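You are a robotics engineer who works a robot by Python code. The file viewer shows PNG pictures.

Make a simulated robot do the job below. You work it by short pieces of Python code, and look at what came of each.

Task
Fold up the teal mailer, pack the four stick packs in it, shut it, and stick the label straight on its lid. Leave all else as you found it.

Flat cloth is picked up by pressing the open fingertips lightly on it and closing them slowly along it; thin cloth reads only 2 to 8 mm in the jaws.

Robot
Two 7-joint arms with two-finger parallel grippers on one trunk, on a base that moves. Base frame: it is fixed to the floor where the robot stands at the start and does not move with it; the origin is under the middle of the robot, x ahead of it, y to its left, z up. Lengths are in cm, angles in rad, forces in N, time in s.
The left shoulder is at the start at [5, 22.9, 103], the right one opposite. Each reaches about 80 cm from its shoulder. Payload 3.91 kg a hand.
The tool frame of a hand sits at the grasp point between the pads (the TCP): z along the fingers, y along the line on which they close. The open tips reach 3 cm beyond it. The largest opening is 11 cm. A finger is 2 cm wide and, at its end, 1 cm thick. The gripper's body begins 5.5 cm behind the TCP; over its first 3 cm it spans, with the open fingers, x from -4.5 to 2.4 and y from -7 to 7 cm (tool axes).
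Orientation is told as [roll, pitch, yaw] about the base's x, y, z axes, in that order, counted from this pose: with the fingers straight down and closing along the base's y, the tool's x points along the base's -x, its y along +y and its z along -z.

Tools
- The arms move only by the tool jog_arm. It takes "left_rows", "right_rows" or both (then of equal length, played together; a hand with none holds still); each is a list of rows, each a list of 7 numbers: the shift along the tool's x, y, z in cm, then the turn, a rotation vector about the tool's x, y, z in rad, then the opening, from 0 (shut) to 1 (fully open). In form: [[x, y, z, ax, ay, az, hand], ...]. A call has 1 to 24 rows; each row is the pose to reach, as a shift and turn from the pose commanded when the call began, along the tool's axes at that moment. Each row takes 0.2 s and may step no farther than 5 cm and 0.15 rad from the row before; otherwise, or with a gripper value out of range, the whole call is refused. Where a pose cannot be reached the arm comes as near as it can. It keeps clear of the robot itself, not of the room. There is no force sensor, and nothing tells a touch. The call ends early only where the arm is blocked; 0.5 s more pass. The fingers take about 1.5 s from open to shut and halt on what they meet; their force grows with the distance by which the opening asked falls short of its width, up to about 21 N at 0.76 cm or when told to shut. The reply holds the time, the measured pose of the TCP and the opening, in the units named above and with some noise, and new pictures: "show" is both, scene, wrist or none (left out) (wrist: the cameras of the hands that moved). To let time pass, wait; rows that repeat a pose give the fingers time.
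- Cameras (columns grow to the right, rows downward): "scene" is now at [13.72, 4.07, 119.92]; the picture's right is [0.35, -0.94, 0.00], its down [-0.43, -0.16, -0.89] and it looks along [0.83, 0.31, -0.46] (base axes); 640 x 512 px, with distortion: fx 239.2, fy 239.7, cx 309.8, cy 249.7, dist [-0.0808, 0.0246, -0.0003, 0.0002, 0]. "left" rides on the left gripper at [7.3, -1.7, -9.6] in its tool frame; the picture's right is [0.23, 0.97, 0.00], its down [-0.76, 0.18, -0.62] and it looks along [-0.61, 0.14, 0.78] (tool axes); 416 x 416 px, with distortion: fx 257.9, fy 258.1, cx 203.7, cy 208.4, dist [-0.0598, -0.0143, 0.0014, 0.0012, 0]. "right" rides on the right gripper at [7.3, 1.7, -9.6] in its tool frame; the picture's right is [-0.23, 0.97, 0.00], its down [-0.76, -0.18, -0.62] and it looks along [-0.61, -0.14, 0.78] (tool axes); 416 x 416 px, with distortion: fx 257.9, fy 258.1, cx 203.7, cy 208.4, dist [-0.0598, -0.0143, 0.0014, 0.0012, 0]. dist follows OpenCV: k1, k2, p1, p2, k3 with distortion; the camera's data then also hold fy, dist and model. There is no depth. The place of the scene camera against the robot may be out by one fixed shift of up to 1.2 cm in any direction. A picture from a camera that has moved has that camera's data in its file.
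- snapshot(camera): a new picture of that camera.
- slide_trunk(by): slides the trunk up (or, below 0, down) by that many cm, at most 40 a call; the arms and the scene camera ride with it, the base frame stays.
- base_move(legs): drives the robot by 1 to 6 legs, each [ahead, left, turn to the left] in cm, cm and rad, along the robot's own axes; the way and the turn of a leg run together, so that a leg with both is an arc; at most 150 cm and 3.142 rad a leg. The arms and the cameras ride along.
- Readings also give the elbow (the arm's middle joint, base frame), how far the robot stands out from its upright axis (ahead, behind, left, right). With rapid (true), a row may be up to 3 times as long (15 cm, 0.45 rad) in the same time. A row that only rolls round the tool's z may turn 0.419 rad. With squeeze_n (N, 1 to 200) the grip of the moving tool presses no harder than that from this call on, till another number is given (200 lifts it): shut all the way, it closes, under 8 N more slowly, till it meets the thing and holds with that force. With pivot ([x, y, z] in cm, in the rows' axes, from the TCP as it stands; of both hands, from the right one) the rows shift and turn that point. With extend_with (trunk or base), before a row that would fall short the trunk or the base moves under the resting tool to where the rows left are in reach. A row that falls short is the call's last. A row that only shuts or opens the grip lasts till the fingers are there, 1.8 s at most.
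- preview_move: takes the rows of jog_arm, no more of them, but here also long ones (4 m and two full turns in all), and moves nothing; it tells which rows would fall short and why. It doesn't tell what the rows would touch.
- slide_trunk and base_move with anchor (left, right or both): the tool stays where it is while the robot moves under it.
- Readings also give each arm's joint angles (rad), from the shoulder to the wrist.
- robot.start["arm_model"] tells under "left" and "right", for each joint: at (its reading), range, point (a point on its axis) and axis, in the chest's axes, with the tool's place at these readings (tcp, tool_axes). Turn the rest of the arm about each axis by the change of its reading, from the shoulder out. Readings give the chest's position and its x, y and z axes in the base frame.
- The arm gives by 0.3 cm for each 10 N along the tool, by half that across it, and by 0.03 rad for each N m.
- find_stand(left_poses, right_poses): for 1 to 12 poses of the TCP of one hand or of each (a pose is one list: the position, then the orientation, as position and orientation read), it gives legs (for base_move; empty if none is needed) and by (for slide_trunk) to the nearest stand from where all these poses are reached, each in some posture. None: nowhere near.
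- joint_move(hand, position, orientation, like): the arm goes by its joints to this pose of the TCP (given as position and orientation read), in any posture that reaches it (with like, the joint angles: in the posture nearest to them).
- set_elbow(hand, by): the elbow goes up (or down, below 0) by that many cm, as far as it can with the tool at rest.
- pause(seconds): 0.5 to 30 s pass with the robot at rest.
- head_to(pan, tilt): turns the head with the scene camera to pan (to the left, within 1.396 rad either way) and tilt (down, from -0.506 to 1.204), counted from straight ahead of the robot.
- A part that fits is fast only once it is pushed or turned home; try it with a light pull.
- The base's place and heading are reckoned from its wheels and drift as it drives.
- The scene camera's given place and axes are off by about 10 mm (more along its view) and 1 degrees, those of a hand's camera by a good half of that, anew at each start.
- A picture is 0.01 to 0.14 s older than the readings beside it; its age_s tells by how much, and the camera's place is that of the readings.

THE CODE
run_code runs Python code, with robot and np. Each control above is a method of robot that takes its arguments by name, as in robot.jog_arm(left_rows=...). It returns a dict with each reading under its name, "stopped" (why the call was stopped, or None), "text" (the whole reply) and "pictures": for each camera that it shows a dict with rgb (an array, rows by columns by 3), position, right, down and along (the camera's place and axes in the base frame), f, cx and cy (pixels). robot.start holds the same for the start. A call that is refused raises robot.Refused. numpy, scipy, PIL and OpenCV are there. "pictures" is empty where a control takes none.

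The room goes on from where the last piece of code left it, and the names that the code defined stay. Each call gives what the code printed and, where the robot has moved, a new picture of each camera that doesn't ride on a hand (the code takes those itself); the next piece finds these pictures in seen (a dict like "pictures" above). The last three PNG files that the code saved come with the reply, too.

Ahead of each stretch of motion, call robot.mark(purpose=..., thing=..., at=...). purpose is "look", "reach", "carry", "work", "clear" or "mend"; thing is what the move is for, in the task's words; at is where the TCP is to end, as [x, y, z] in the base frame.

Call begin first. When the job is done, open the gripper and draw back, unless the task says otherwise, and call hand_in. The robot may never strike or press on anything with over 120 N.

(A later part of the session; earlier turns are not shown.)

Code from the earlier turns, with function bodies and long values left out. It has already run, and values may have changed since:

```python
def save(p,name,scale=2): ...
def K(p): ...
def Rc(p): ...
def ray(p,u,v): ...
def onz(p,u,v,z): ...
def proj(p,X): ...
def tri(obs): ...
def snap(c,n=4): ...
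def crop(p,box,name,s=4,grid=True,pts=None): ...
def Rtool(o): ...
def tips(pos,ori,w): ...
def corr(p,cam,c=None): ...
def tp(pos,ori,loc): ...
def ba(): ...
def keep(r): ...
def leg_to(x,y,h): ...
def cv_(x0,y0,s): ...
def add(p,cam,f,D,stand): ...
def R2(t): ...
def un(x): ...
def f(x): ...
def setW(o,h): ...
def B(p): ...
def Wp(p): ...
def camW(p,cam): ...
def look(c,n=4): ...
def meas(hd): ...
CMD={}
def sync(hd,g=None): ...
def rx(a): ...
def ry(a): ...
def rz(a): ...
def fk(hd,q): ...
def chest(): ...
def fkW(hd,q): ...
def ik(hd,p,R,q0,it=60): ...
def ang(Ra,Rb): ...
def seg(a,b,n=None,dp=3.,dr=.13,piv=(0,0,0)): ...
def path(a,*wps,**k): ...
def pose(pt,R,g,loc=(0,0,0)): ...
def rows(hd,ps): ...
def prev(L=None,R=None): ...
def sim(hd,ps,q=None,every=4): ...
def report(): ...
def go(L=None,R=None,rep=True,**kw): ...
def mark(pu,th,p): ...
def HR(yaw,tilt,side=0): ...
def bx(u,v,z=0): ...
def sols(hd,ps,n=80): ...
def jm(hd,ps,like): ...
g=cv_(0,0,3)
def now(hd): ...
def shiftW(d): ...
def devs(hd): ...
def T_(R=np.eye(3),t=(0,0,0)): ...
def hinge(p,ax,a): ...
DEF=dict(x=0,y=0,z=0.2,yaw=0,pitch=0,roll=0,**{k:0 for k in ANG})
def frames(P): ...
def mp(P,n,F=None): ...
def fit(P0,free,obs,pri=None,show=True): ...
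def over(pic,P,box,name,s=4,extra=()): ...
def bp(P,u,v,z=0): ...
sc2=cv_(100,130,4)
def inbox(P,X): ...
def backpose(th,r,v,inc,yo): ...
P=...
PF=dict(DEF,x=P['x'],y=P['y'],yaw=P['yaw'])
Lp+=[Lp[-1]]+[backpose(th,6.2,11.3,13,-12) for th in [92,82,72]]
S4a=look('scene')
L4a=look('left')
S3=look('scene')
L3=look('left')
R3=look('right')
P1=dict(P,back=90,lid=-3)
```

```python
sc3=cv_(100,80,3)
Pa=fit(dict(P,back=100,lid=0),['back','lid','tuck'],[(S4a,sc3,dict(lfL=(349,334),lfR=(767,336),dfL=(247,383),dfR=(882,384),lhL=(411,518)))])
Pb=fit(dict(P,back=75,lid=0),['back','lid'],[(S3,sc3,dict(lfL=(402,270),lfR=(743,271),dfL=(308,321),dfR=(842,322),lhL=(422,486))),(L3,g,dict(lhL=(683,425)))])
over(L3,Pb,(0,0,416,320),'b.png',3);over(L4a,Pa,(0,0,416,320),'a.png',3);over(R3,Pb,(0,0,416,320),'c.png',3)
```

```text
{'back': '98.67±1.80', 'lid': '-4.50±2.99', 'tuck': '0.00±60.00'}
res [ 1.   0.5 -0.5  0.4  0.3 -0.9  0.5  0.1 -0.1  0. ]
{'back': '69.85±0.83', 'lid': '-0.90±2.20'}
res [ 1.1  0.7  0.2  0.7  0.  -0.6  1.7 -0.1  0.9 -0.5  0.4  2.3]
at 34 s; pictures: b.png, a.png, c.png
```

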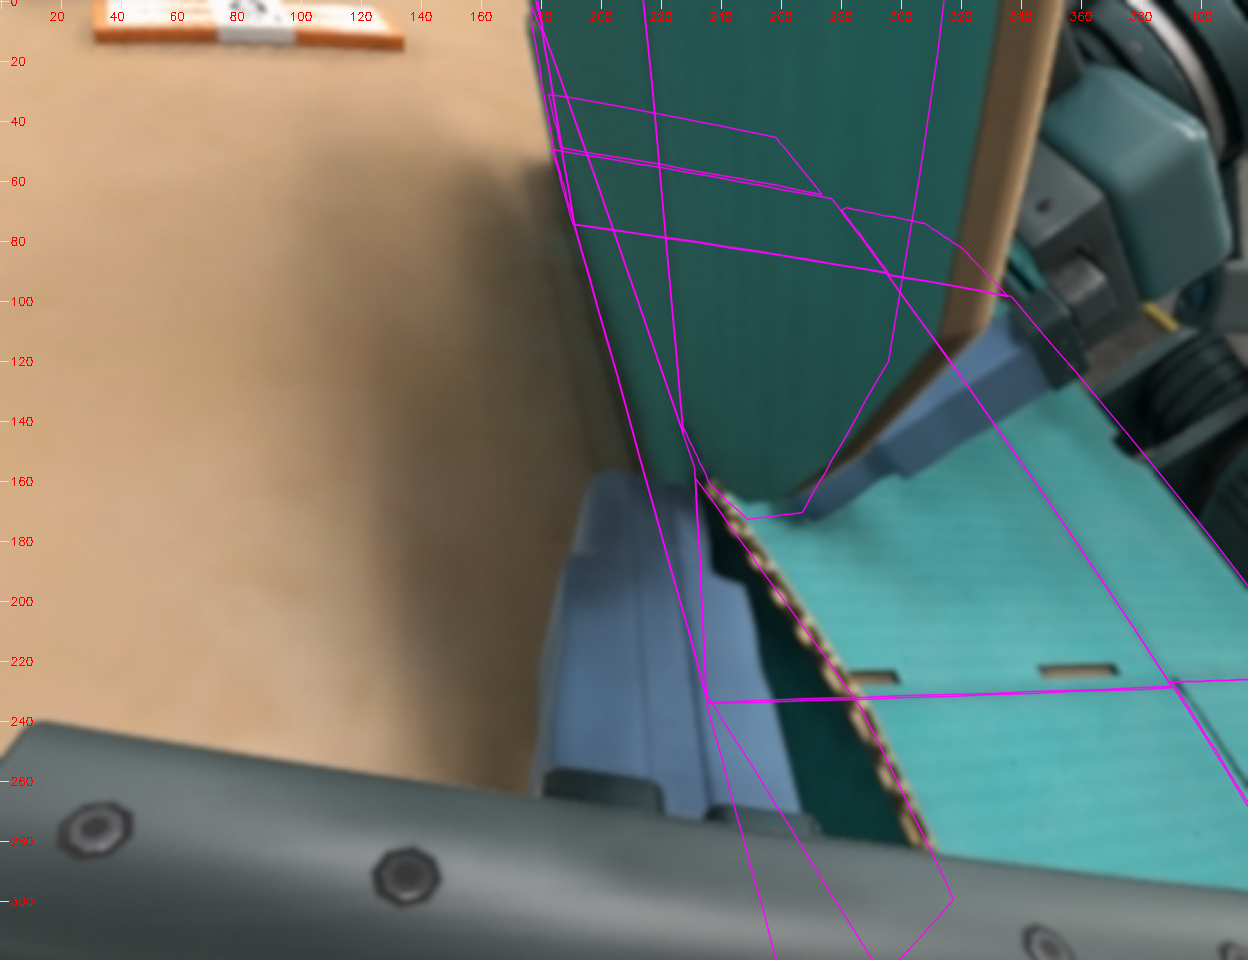

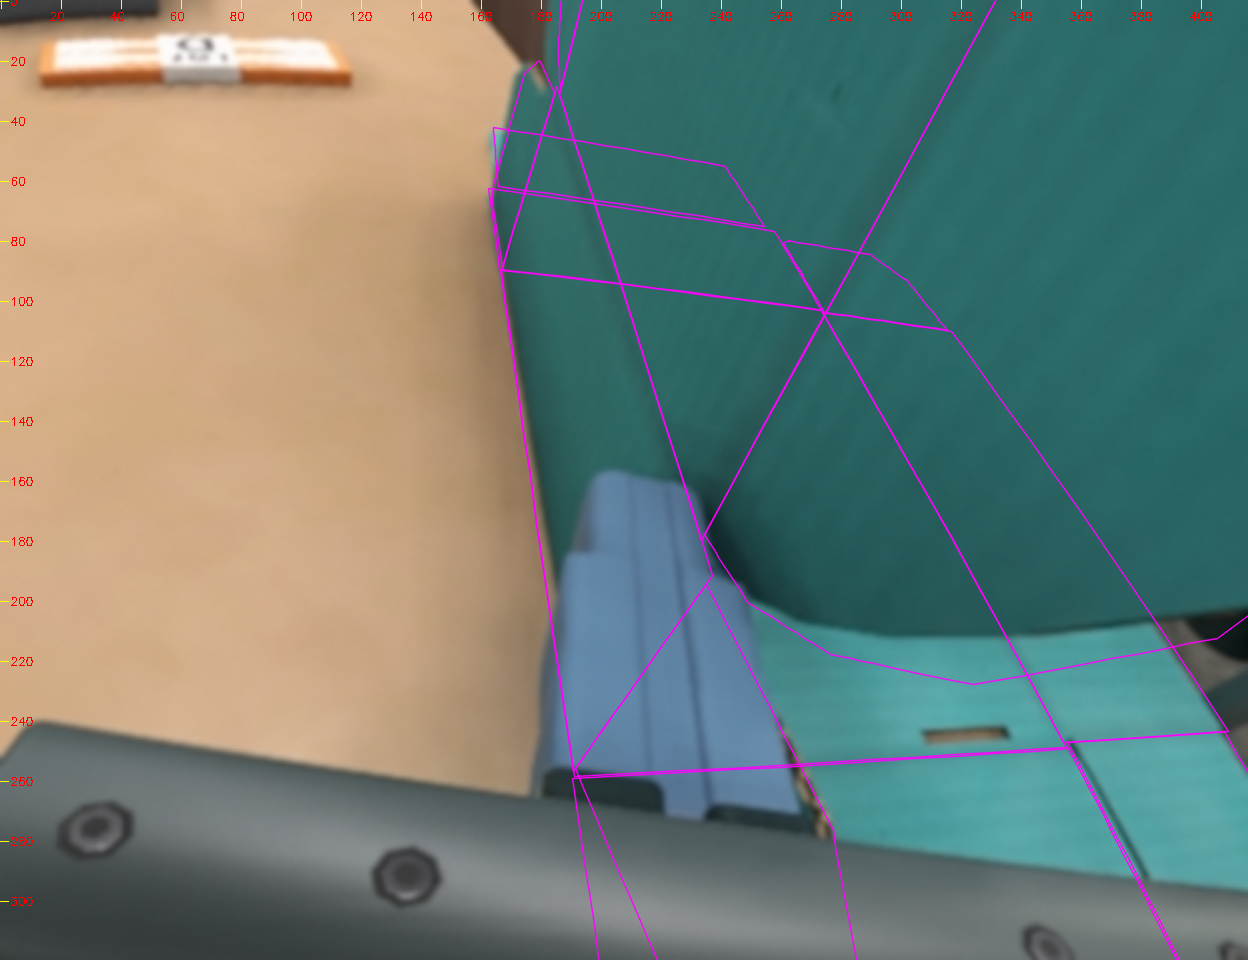

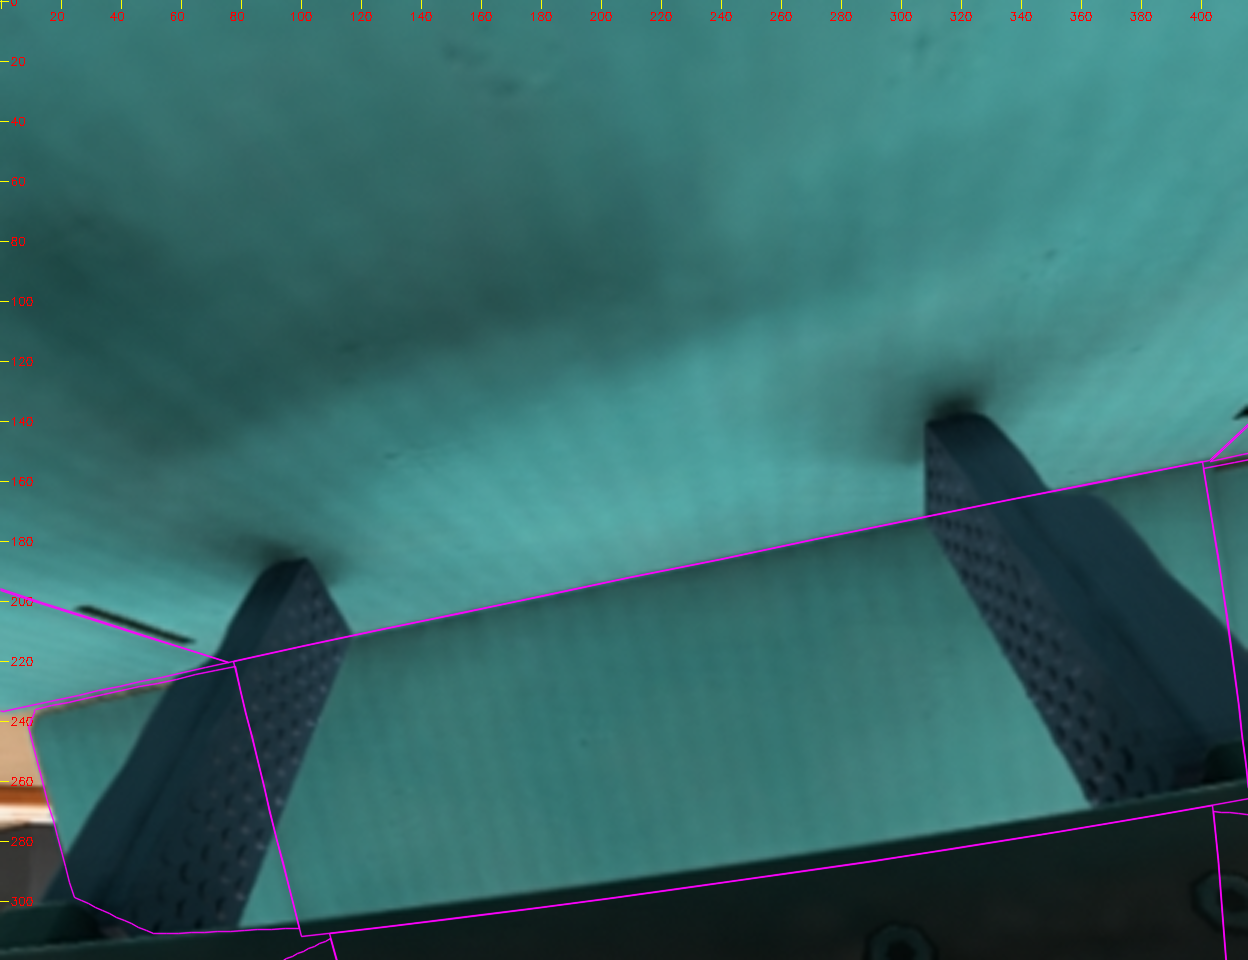

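```python
Lp=[backpose(th,6.2,11.3,13,np.interp(th,[18,70],[3,-12])) for th in [64,57,50]]
mark('work','teal mailer back wall',Lp[-1][0]);go(L=Lp,rep=False);devs('left')
S3=look('scene');L3=look('left');R3=look('right')
P1=dict(P,back=60,lid=-1)
over(S3,P1,(100,80,480,400),'a.png',3);over(L3,P1,(0,0,416,320),'b.png',3);over(R3,P1,(0,0,416,320),'c.png',3)
```

```text
left dev read [-0.18 -0.3   0.2 ] cam [-0.17 -0.11  0.17] fk [-0.2  -0.15  0.02]
at 36 s; pictures: scene, a.png, b.png, c.png
```

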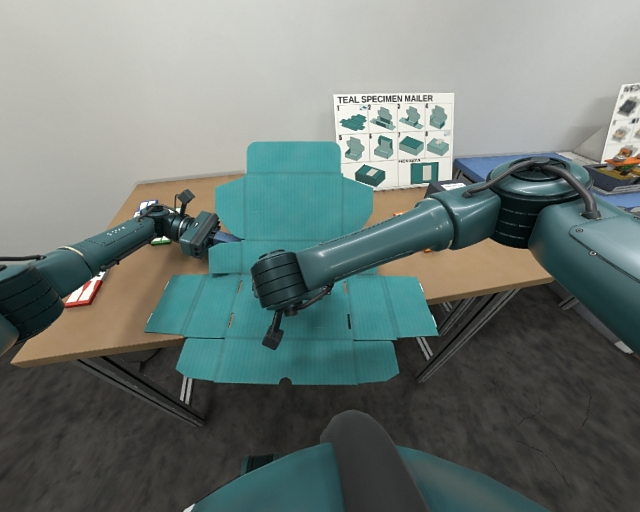

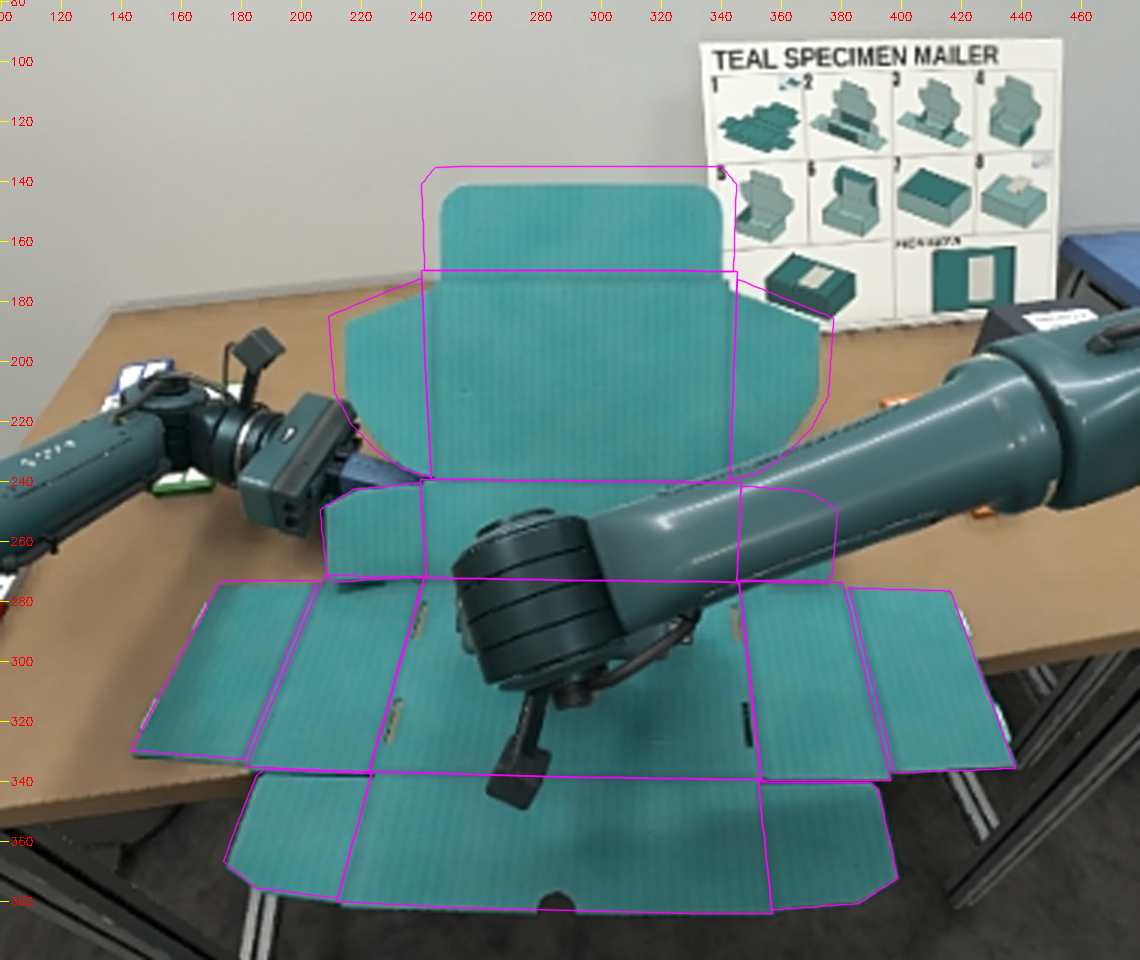

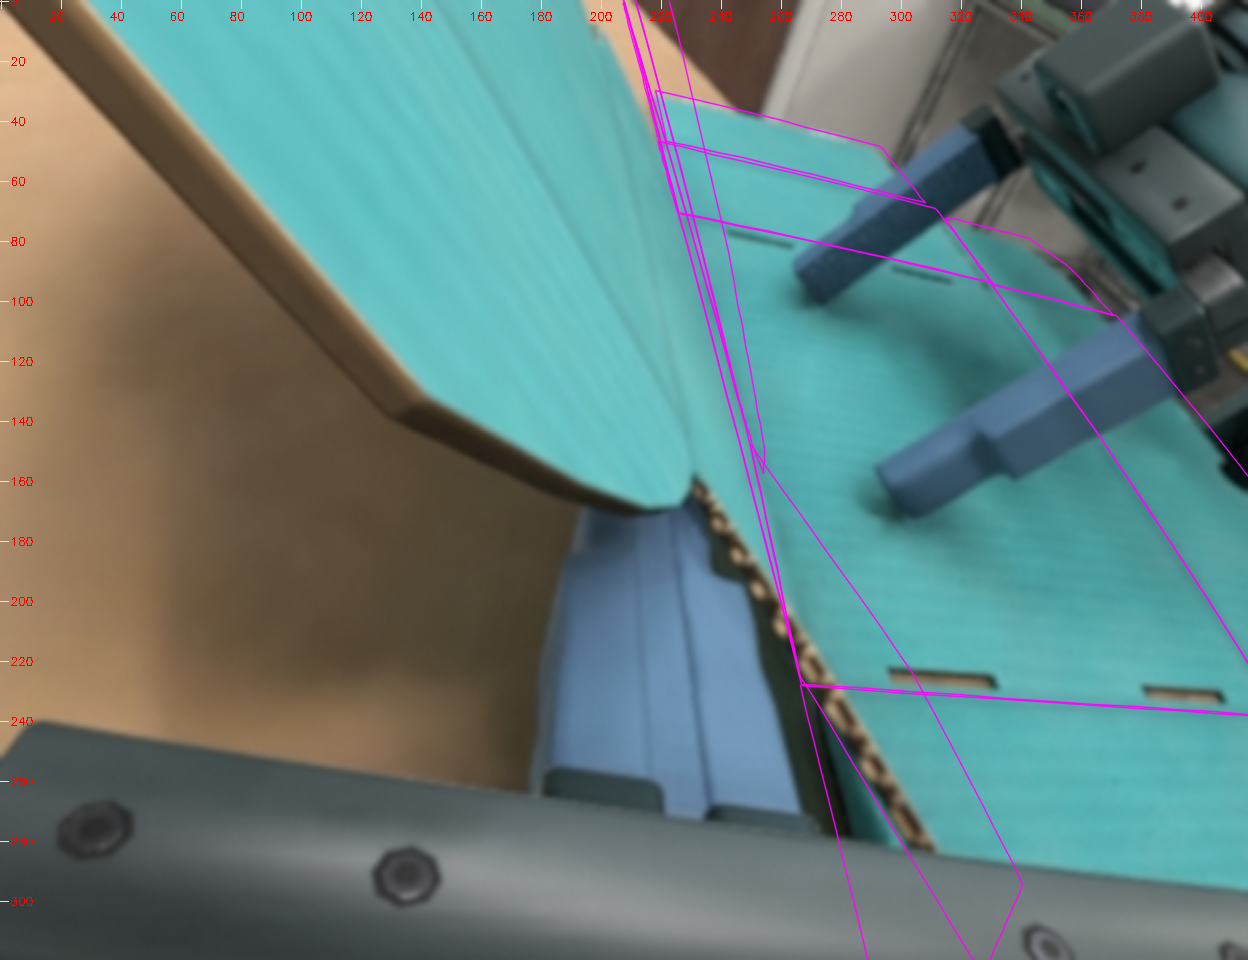

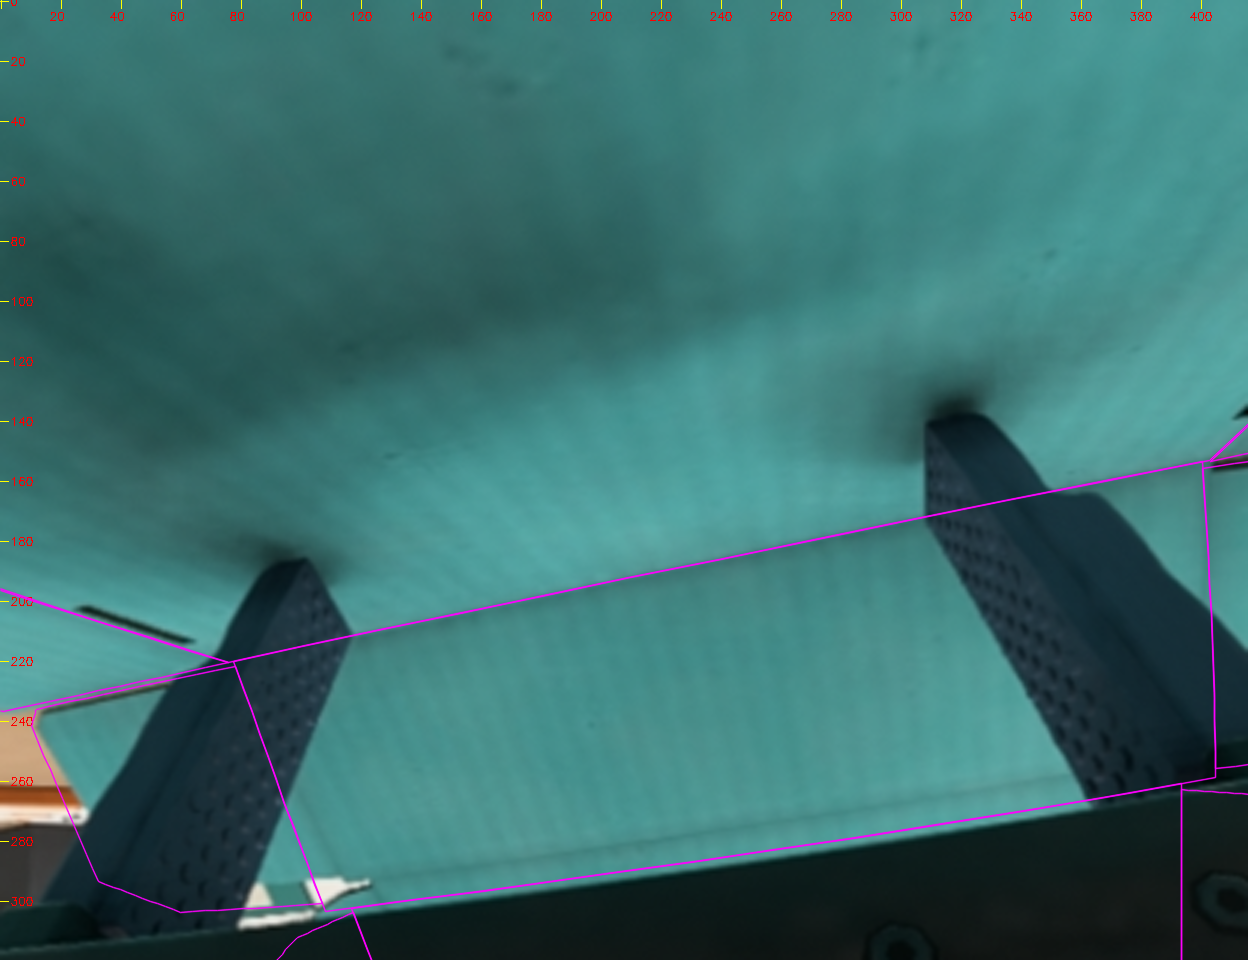

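```python
Lp=[backpose(th,6.2,11.3,np.interp(th,[18,55],[25,13]),np.interp(th,[18,70],[3,-12])) for th in [43,36,30]]
mark('work','teal mailer back wall',Lp[-1][0]);go(L=Lp,rep=False);devs('left')
S3=look('scene');L3=look('left');R3=look('right')
P1=dict(P,back=40,lid=-1)
over(S3,P1,(100,80,480,400),'a.png',3);over(L3,P1,(0,0,416,320),'b.png',3);over(R3,P1,(0,0,416,320),'c.png',3)
```

```text
left dev read [-0.06 -0.29  0.19] cam [-0.2  -0.26  0.09] fk [-0.19 -0.15  0.06]
at 37 s; pictures: scene, a.png, b.png, c.png
```

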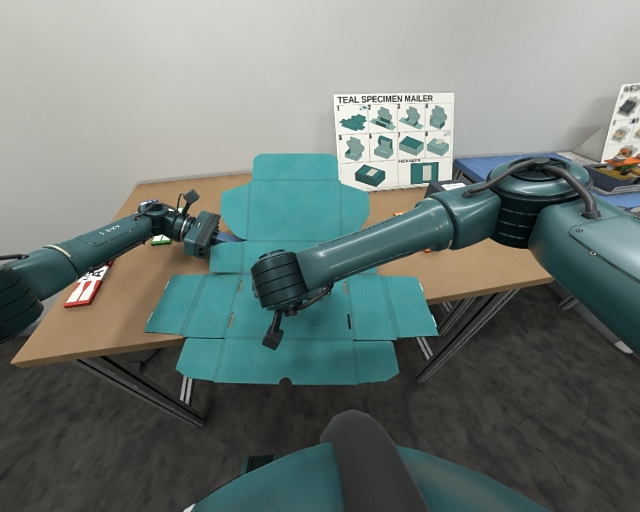

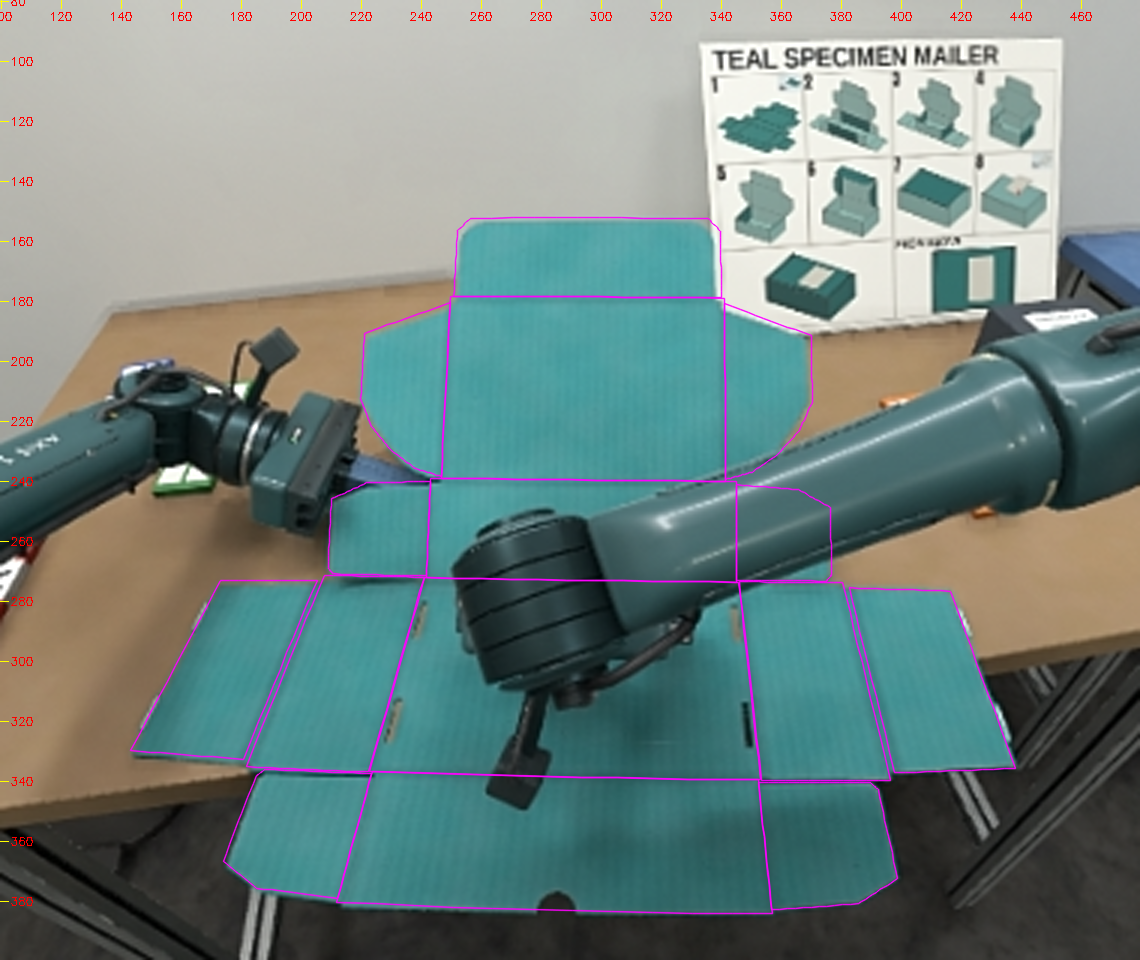

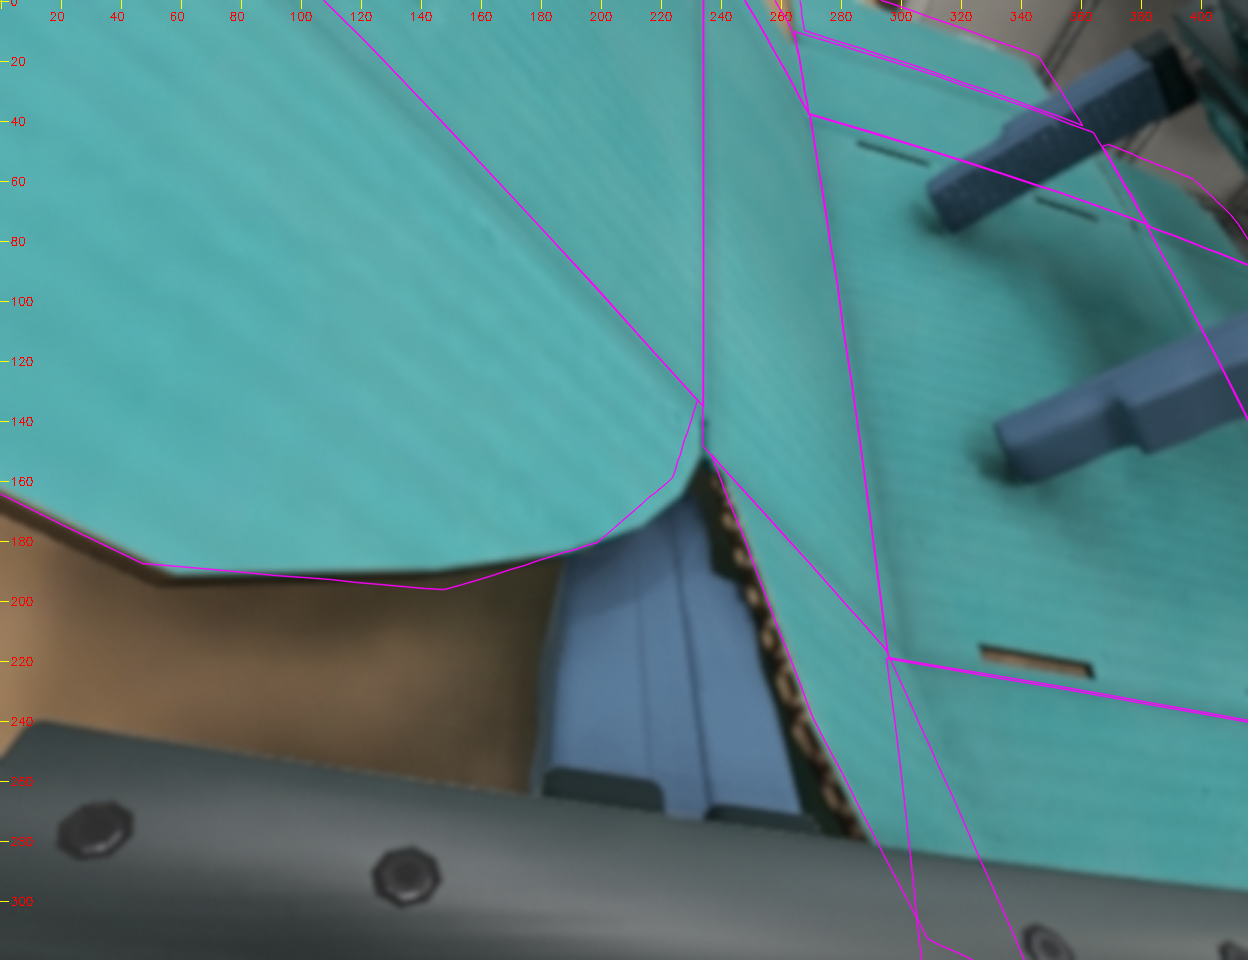

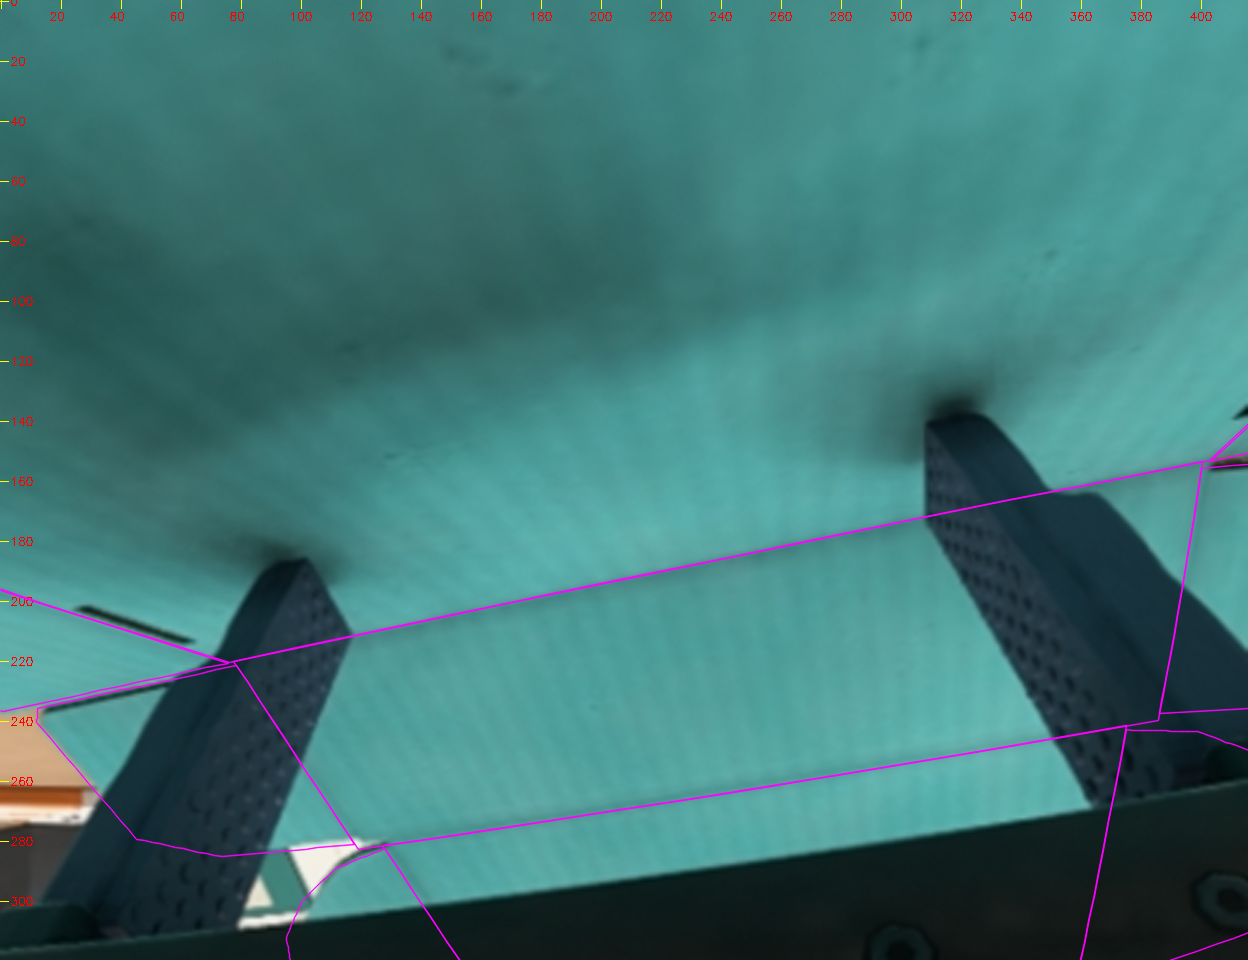

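```python
def bpath(ths): return [backpose(th,6.2,np.interp(th,[105,130],[11.0,9.6]),np.interp(th,[18,55,100,150],[25,13,13,30]),np.interp(th,[18,70,110,150],[3,-12,-12,-6])) for th in ths]
Lp=bpath(list(np.arange(38,128,6.))+[128,133])
pc=CMD['right'][0]+CMD['right'][1]@[1,0,3];print(inbox(PF,pc),pc)
yR=-12.229
hold47=pose(pc,HR(yR,47),1,(1,0,3))
Rp=seg(CMD['right'],hold47,6,piv=(1,0,3))
prev(L=Lp,R=Rp); q=sim('right',Rp); sim('left',Lp+bpath([140,150,160,172]))
out=pose(pc+rz(yR)@[-1.5,-26,1.2],HR(yR,45),0,(1,0,3))
prev(R=Rp+seg(hold47,out)); sim('right',seg(hold47,out),q)
pts=fkW('right',q)[2];print('elbow,wrist in box',inbox(PF,pts[3]),inbox(PF,pts[5]))
```

```text
[ 2.85 -0.69 -0.5 ] [ 6.74 -2.85 -0.3 ]
every row is in reach
0 err 0.000 [ 1.54  0.08 -1.9   1.84 -2.31  1.48 -1.18] elb [ -6. -29.  27.] wr [-5. -0. 18.]
4 err 0.000 [ 1.54  0.04 -1.97  1.88 -2.46  1.55 -1.07] elb [ -6. -28.  27.] wr [-8.  0. 16.]
5 err 0.000 [ 1.54  0.03 -1.99  1.88 -2.49  1.57 -1.04] elb [ -6. -27.  27.] wr [-8.  0. 15.]
0 err 0.000 [ 1.15  0.64 -1.39  0.82 -0.49  1.4  -1.81] elb [-3. 35. 19.] wr [25. 27. 10.]
4 err 0.000 [ 1.15  0.59 -1.37  0.74 -0.44  1.57 -1.86] elb [-2. 34. 18.] wr [26. 27. 10.]
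8 err 0.000 [ 1.15  0.69 -1.37  0.93 -0.44  1.52 -1.82] elb [-3. 36. 19.] wr [24. 27. 11.]
12 err 0.000 [ 1.16  0.81 -1.38  1.19 -0.48  1.4  -1.75] elb [-5. 40. 20.] wr [21. 26. 13.]
16 err 0.000 [ 1.18  0.92 -1.43  1.43 -0.59  1.19 -1.63] elb [-7. 42. 21.] wr [17. 25. 15.]
20 err 0.000 [ 1.16  0.98 -1.49  1.56 -0.69  1.04 -1.58] elb [-8. 43. 21.] wr [14. 25. 13.]
every row is in reach
0 err 0.000 [ 1.56  0.11 -2.01  1.98 -2.51  1.56 -1.02] elb [ -6. -30.  28.] wr [-9. -2. 16.]
4 err 0.000 [ 1.66  0.47 -2.15  2.28 -2.63  1.47 -1.02] elb [-11. -40.  30.] wr [-12. -14.  16.]
8 err 0.000 [ 1.8   0.94 -2.36  2.44 -2.81  1.25 -1.19] elb [-21. -50.  32.] wr [-15. -25.  17.]
elbow,wrist in box [ -4.56 -27.05  26.76] [-12.57  -0.47  15.23]
at 37 s; pictures: scene
```

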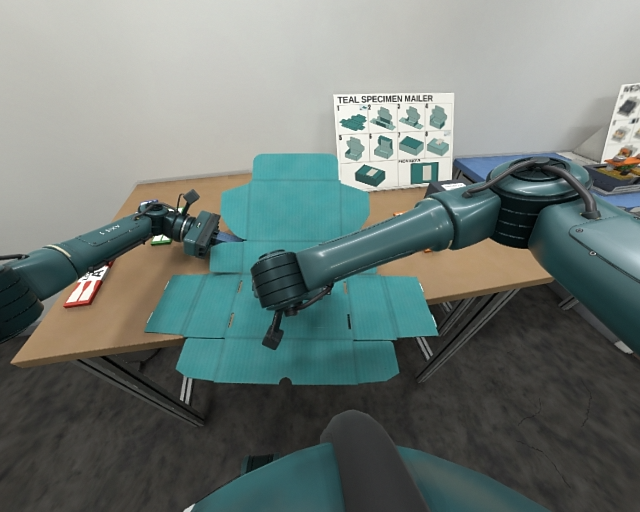

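```python
RH=HR(PF['yaw'],46)
h1=pose(pc+[0,0,1.2],HR(yR,37),1,(1,0,3));h2=pose(bp(PF,-1.5,.5,.9),RH,1,(1,0,3));holdB=pose(bp(PF,-1.5,.5,-.4),RH,1,(1,0,3))
Rp=[h1]+seg(h1,h2,3,piv=(1,0,3))+seg(h2,holdB,2)
prev(R=Rp);q=sim('right',Rp)
for m,q_,e in sols('right',holdB,60)[:14]: print(round(m,2),q_,inbox(PF,e).round(),inbox(PF,fkW('right',q_)[2][5]).round())
```

```text
every row is in reach
0 err 0.000 [ 1.56  0.09 -1.88  1.85 -2.29  1.49 -1.19] elb [ -6. -29.  28.] wr [-5. -0. 19.]
4 err 0.000 [ 1.53 -0.04 -1.97  1.96 -2.45  1.66 -0.97] elb [ -6. -25.  27.] wr [-12.   2.  16.]
5 err 0.000 [ 1.52 -0.04 -1.98  1.95 -2.46  1.65 -0.96] elb [ -6. -25.  27.] wr [-12.   2.  16.]
0.32 [ 1.6  -0.08 -2.04  1.95  0.74 -1.59  2.25] [ -5. -24.  29.] [-17.   0.  15.]
0.24 [ 1.74 -0.16 -2.14  1.95 -2.29  1.48 -0.78] [ -6. -21.  33.] [-17.   0.  15.]
0.21 [ 0.18 -0.19 -0.97  1.95  2.52  1.7  -2.36] [-29. -22.  -1.] [-17.   0.  15.]
0.18 [ 0.4  -0.06 -1.12  1.95 -0.41 -1.83  1.01] [-23. -25.   1.] [-17.   0.  15.]
0.17 [ 1.85 -0.24 -2.21  1.95 -2.22  1.37 -0.69] [ -7. -19.  36.] [-17.   0.  15.]
0.17 [ 1.18  0.06 -1.72  1.95  0.38 -1.84  1.85] [ -7. -28.  16.] [-17.   0.  15.]
0.14 [ 1.11  0.07 -1.67  1.95  0.32 -1.87  1.79] [ -8. -28.  15.] [-17.   0.  15.]
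0.14 [ 0.08 -0.26 -0.91  1.95 -0.72 -1.62  0.68] [-32. -19.  -1.] [-17.   0.  15.]
0.13 [ 0.07 -0.27 -0.9   1.95 -0.72 -1.61  0.68] [-32. -19.  -1.] [-17.   0.  15.]
0.13 [ 0.07 -0.27 -0.9   1.95 -0.73 -1.61  0.68] [-33. -19.  -1.] [-17.   0.  15.]
0.11 [ 0.62  0.02 -1.29  1.95 -0.19 -1.9   1.25] [-17. -27.   4.] [-17.   0.  15.]
0.08 [ 0.   -0.32 -0.86  1.95 -0.78 -1.55  0.61] [-34. -18.  -0.] [-17.   0.  15.]
0.07 [-0.01 -0.34 -0.85  1.95 -0.8  -1.54  0.6 ] [-35. -18.  -0.] [-17.   0.  15.]
0.06 [-0.03 -0.35 -0.85  1.95 -0.81 -1.53  0.59] [-35. -17.  -0.] [-17.   0.  15.]
at 37 s; pictures: scene
```

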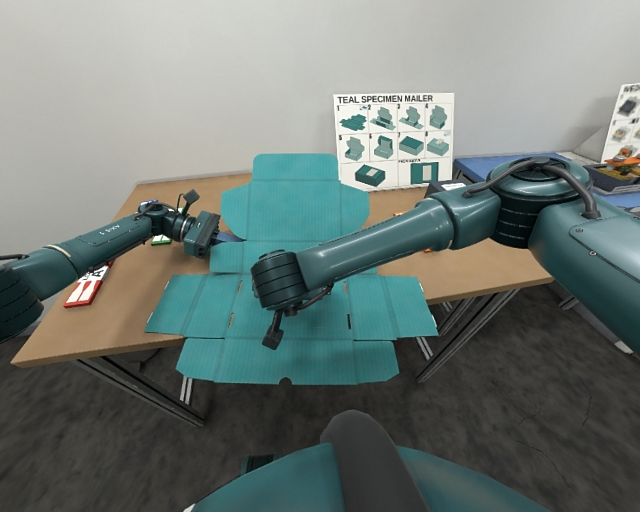

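```python
mark('work','teal mailer base',holdB[0]);go(R=Rp,rep=False)
r=keep(robot.set_elbow(hand='right',by=-7));report();devs('right')
Lp=bpath(list(np.arange(38,112,6.))+[115,120,125,130])
mark('work','teal mailer back wall',Lp[-1][0]);go(L=Lp);devs('right');devs('left')
S3=look('scene');L3=look('left');R3=look('right')
P1=dict(P,back=129,lid=0,beL=0)
over(S3,P1,(100,80,480,450),'a.png',3);over(L3,P1,(0,0,416,320),'b.png',3);over(R3,P1,(0,0,416,320),'c.png',3)
```

```text
left tcp [20.87  9.43  3.44] dev [-0.05 -0.31  0.17] rot [ 0.1  -0.19 -0.15] w 0.0 q [1.171, 0.667, -1.438, 0.88, -0.489, 1.316, -1.789] elb [-3. 35. 19.]
right tcp [ 1.29 -0.45  3.01] dev [0.01 0.08 0.61] rot [-0.05 -0.47 -0.32] w 10.98 q [1.297, 0.026, -1.798, 1.951, -2.649, 1.812, -1.175] elb [ -7. -27.  20.]
clock 39.0 chest [-37.77   0.03  28.77]
right dev read [0.01 0.08 0.61] cam [-0.1   0.05  0.59] fk [-0.08  0.06  0.56]
left tcp [11.45  8.99  7.61] dev [-0.14  0.1   0.51] rot [-0.32 -0.02 -0.14] w 0.0 q [1.208, 0.92, -1.468, 1.422, -0.541, 1.201, -1.66] elb [-6. 42. 22.]
right tcp [ 1.32 -0.46  3.  ] dev [0.05 0.07 0.6 ] rot [-0.08 -0.4  -0.3 ] w 10.98 q [1.297, 0.03, -1.798, 1.955, -2.651, 1.812, -1.175] elb [ -7. -27.  20.]
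clock 43.0 chest [-37.78   0.13  28.76]
right dev read [0.05 0.07 0.6 ] cam [-0.1   0.05  0.58] fk [-0.1   0.04  0.57]
left dev read [-0.14  0.1   0.51] cam [-0.13  0.06  0.37] fk [-0.2   0.13  0.42]
at 43 s; pictures: scene, a.png, b.png, c.png
```

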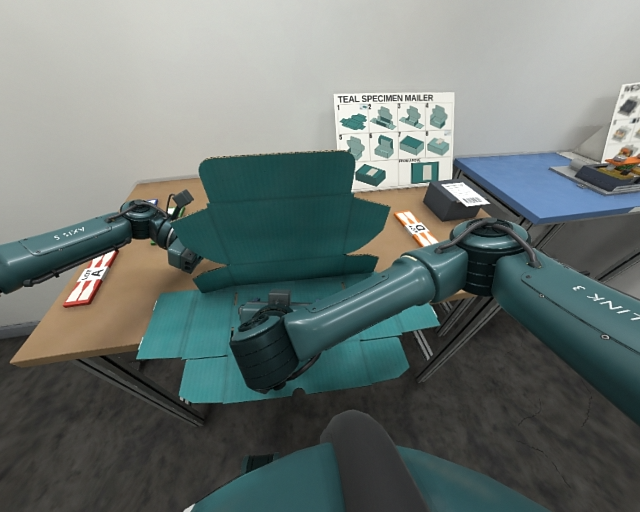

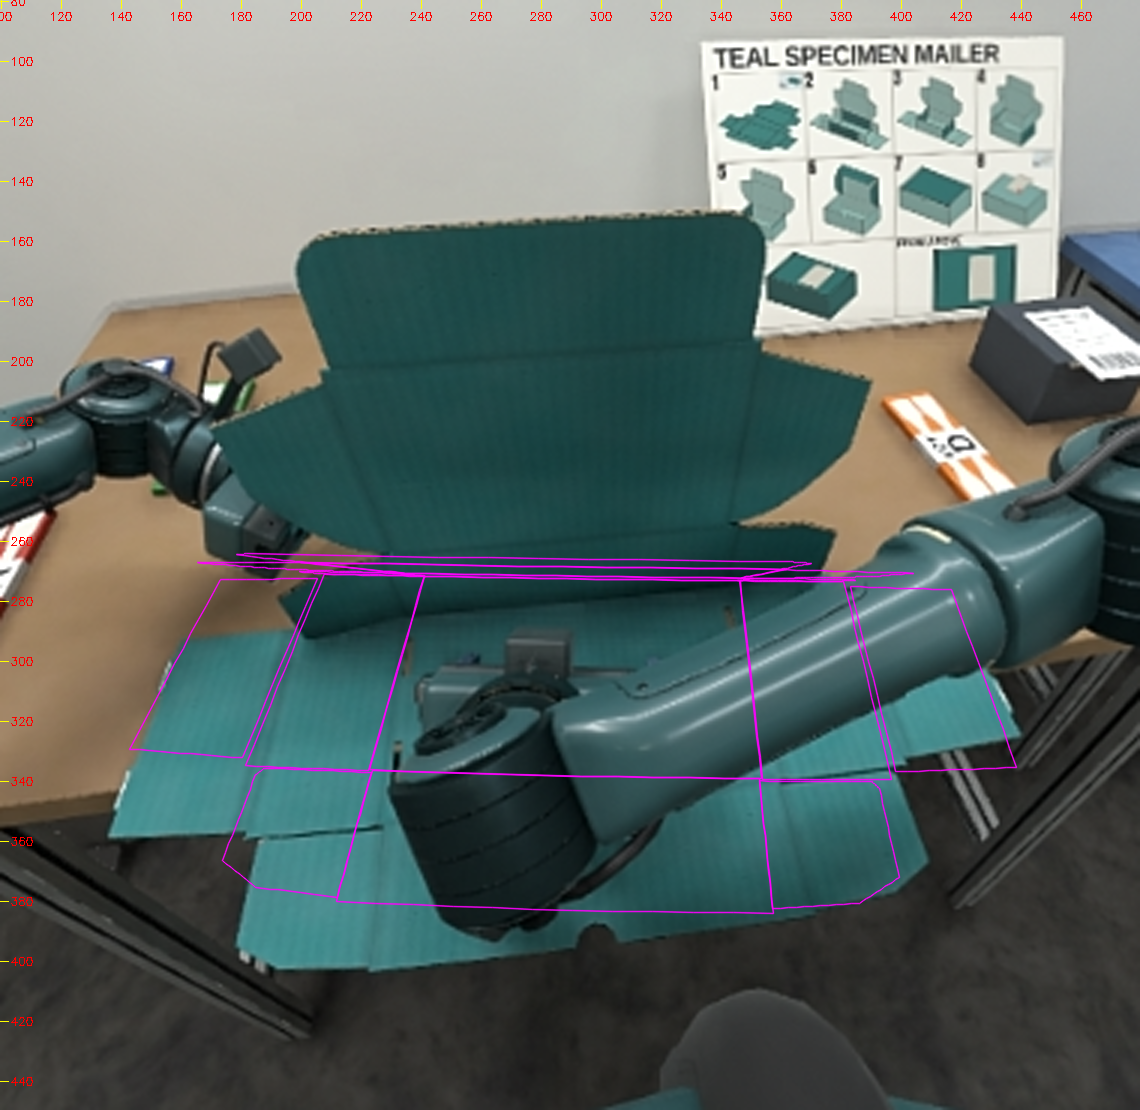

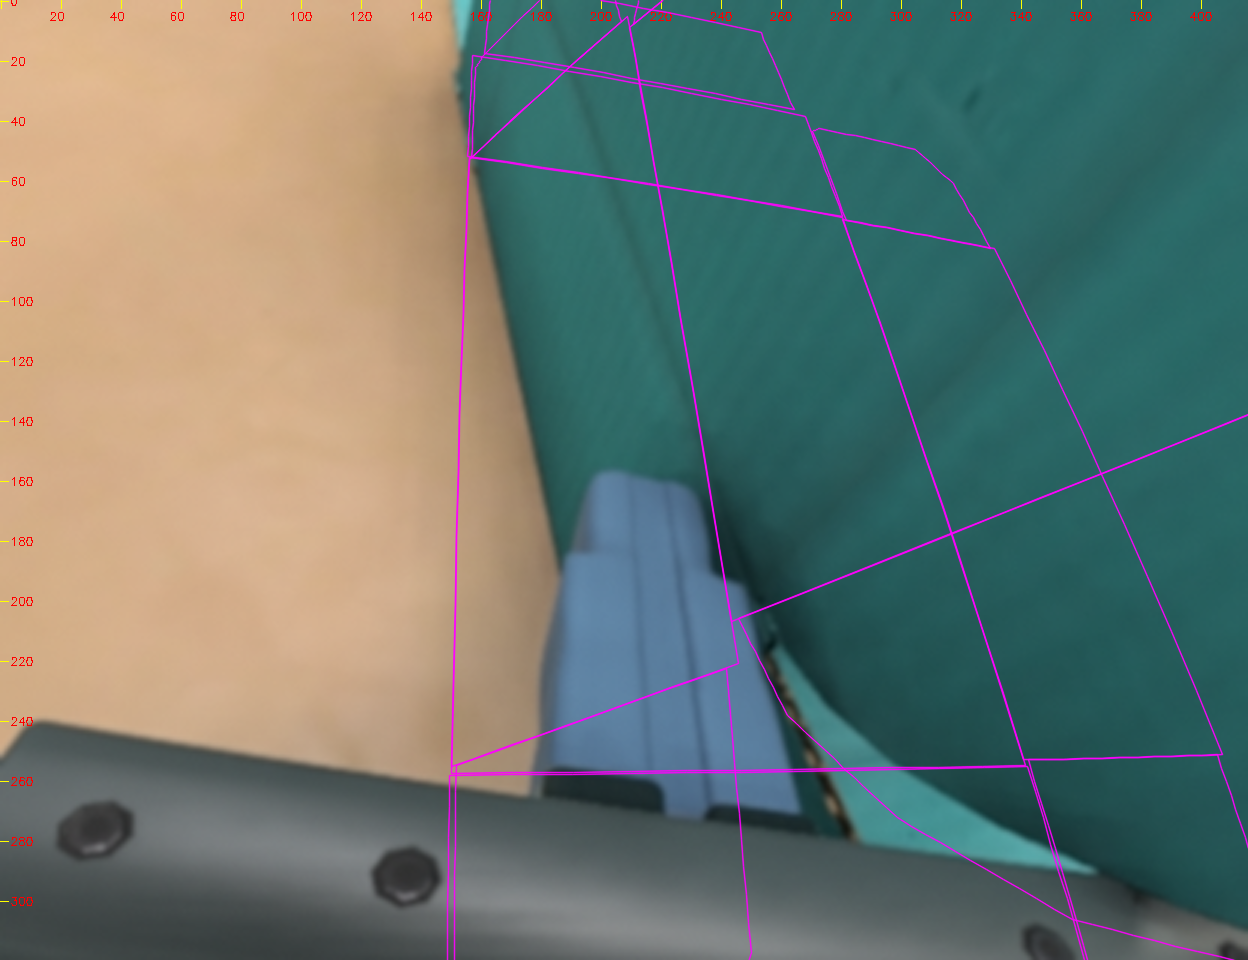

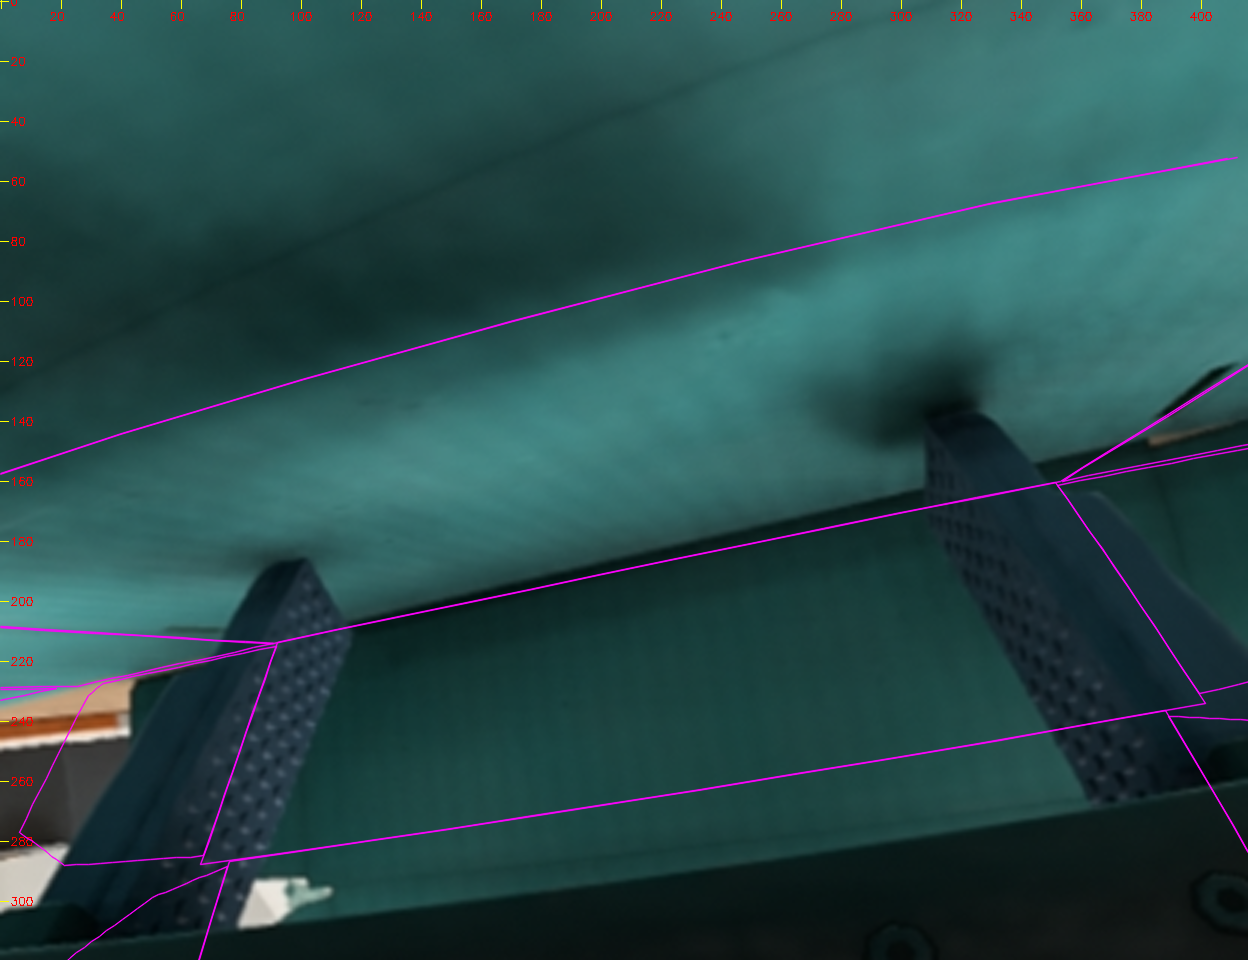

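```python
P=fit(dict(P,back=100,lid=0,beL=15,yaw=-2,x=2),['x','y','yaw','pitch','roll','z','back','lid','beL'],[(S3,sc3,dict(wfL=(108,837),wbL=(177,640),wfR=(1021,737),cfL=(381,827),eAL=(237,946),eAR=(929,861),fwL=(369,971),notch=(598,923),lfL=(322,372),lfR=(762,341),dfL=(213,428),dfR=(871,381),lhL=(391,554),lhR=(732,523),bAL=(278,601),beL=(310,639),bAR=(835,536),sbR=(731,617))),
 (L3,g,dict(lhL=(775,630))),(R3,g,dict(cbL=(1150,440)))],pri=dict(pitch=3,roll=3,z=.4))
over(S3,P,(100,80,480,450),'a.png',3);over(L3,P,(0,0,416,320),'b.png',3);crop(S3,(150,230,270,320),'c.png',10)
for hd,loc in(('left',(-1,1,3)),('right',(1,6,3)),('right',(1,-6,3))): print(hd,inbox(P,CMD[hd][0]+CMD[hd][1]@np.array(loc,float)))
```

```text
{'x': '2.29±0.07', 'y': '-1.57±0.05', 'yaw': '-3.28±0.22', 'pitch': '0.55±0.61', 'roll': '0.22±0.29', 'z': '0.13±0.10', 'back': '100.21±1.19', 'lid': '-6.38±1.93', 'beL': '12.30±1.71'}
res [ 0.2  0.8  1.4 -0.1 -0.6 -0.3 -0.  -0.3 -0.5  0.3  0.  -0.4 -0.1  0.2 -0.8 -0.3  1.  -0.1 -1.   0.4 -1.7  0.   0.5 -0.4 -0.1  0.8 -0.5  1.3 -0.5
  0.4 -1.  -0.3  0.7 -1.2  0.4  2.2 -0.8 -3.9 -0.2  0.2]
left [7.08 9.03 4.77]
right [ 1.21  6.7  -0.56]
right [-0.48 -5.18 -0.5 ]
at 43 s; pictures: a.png, b.png, c.png
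```

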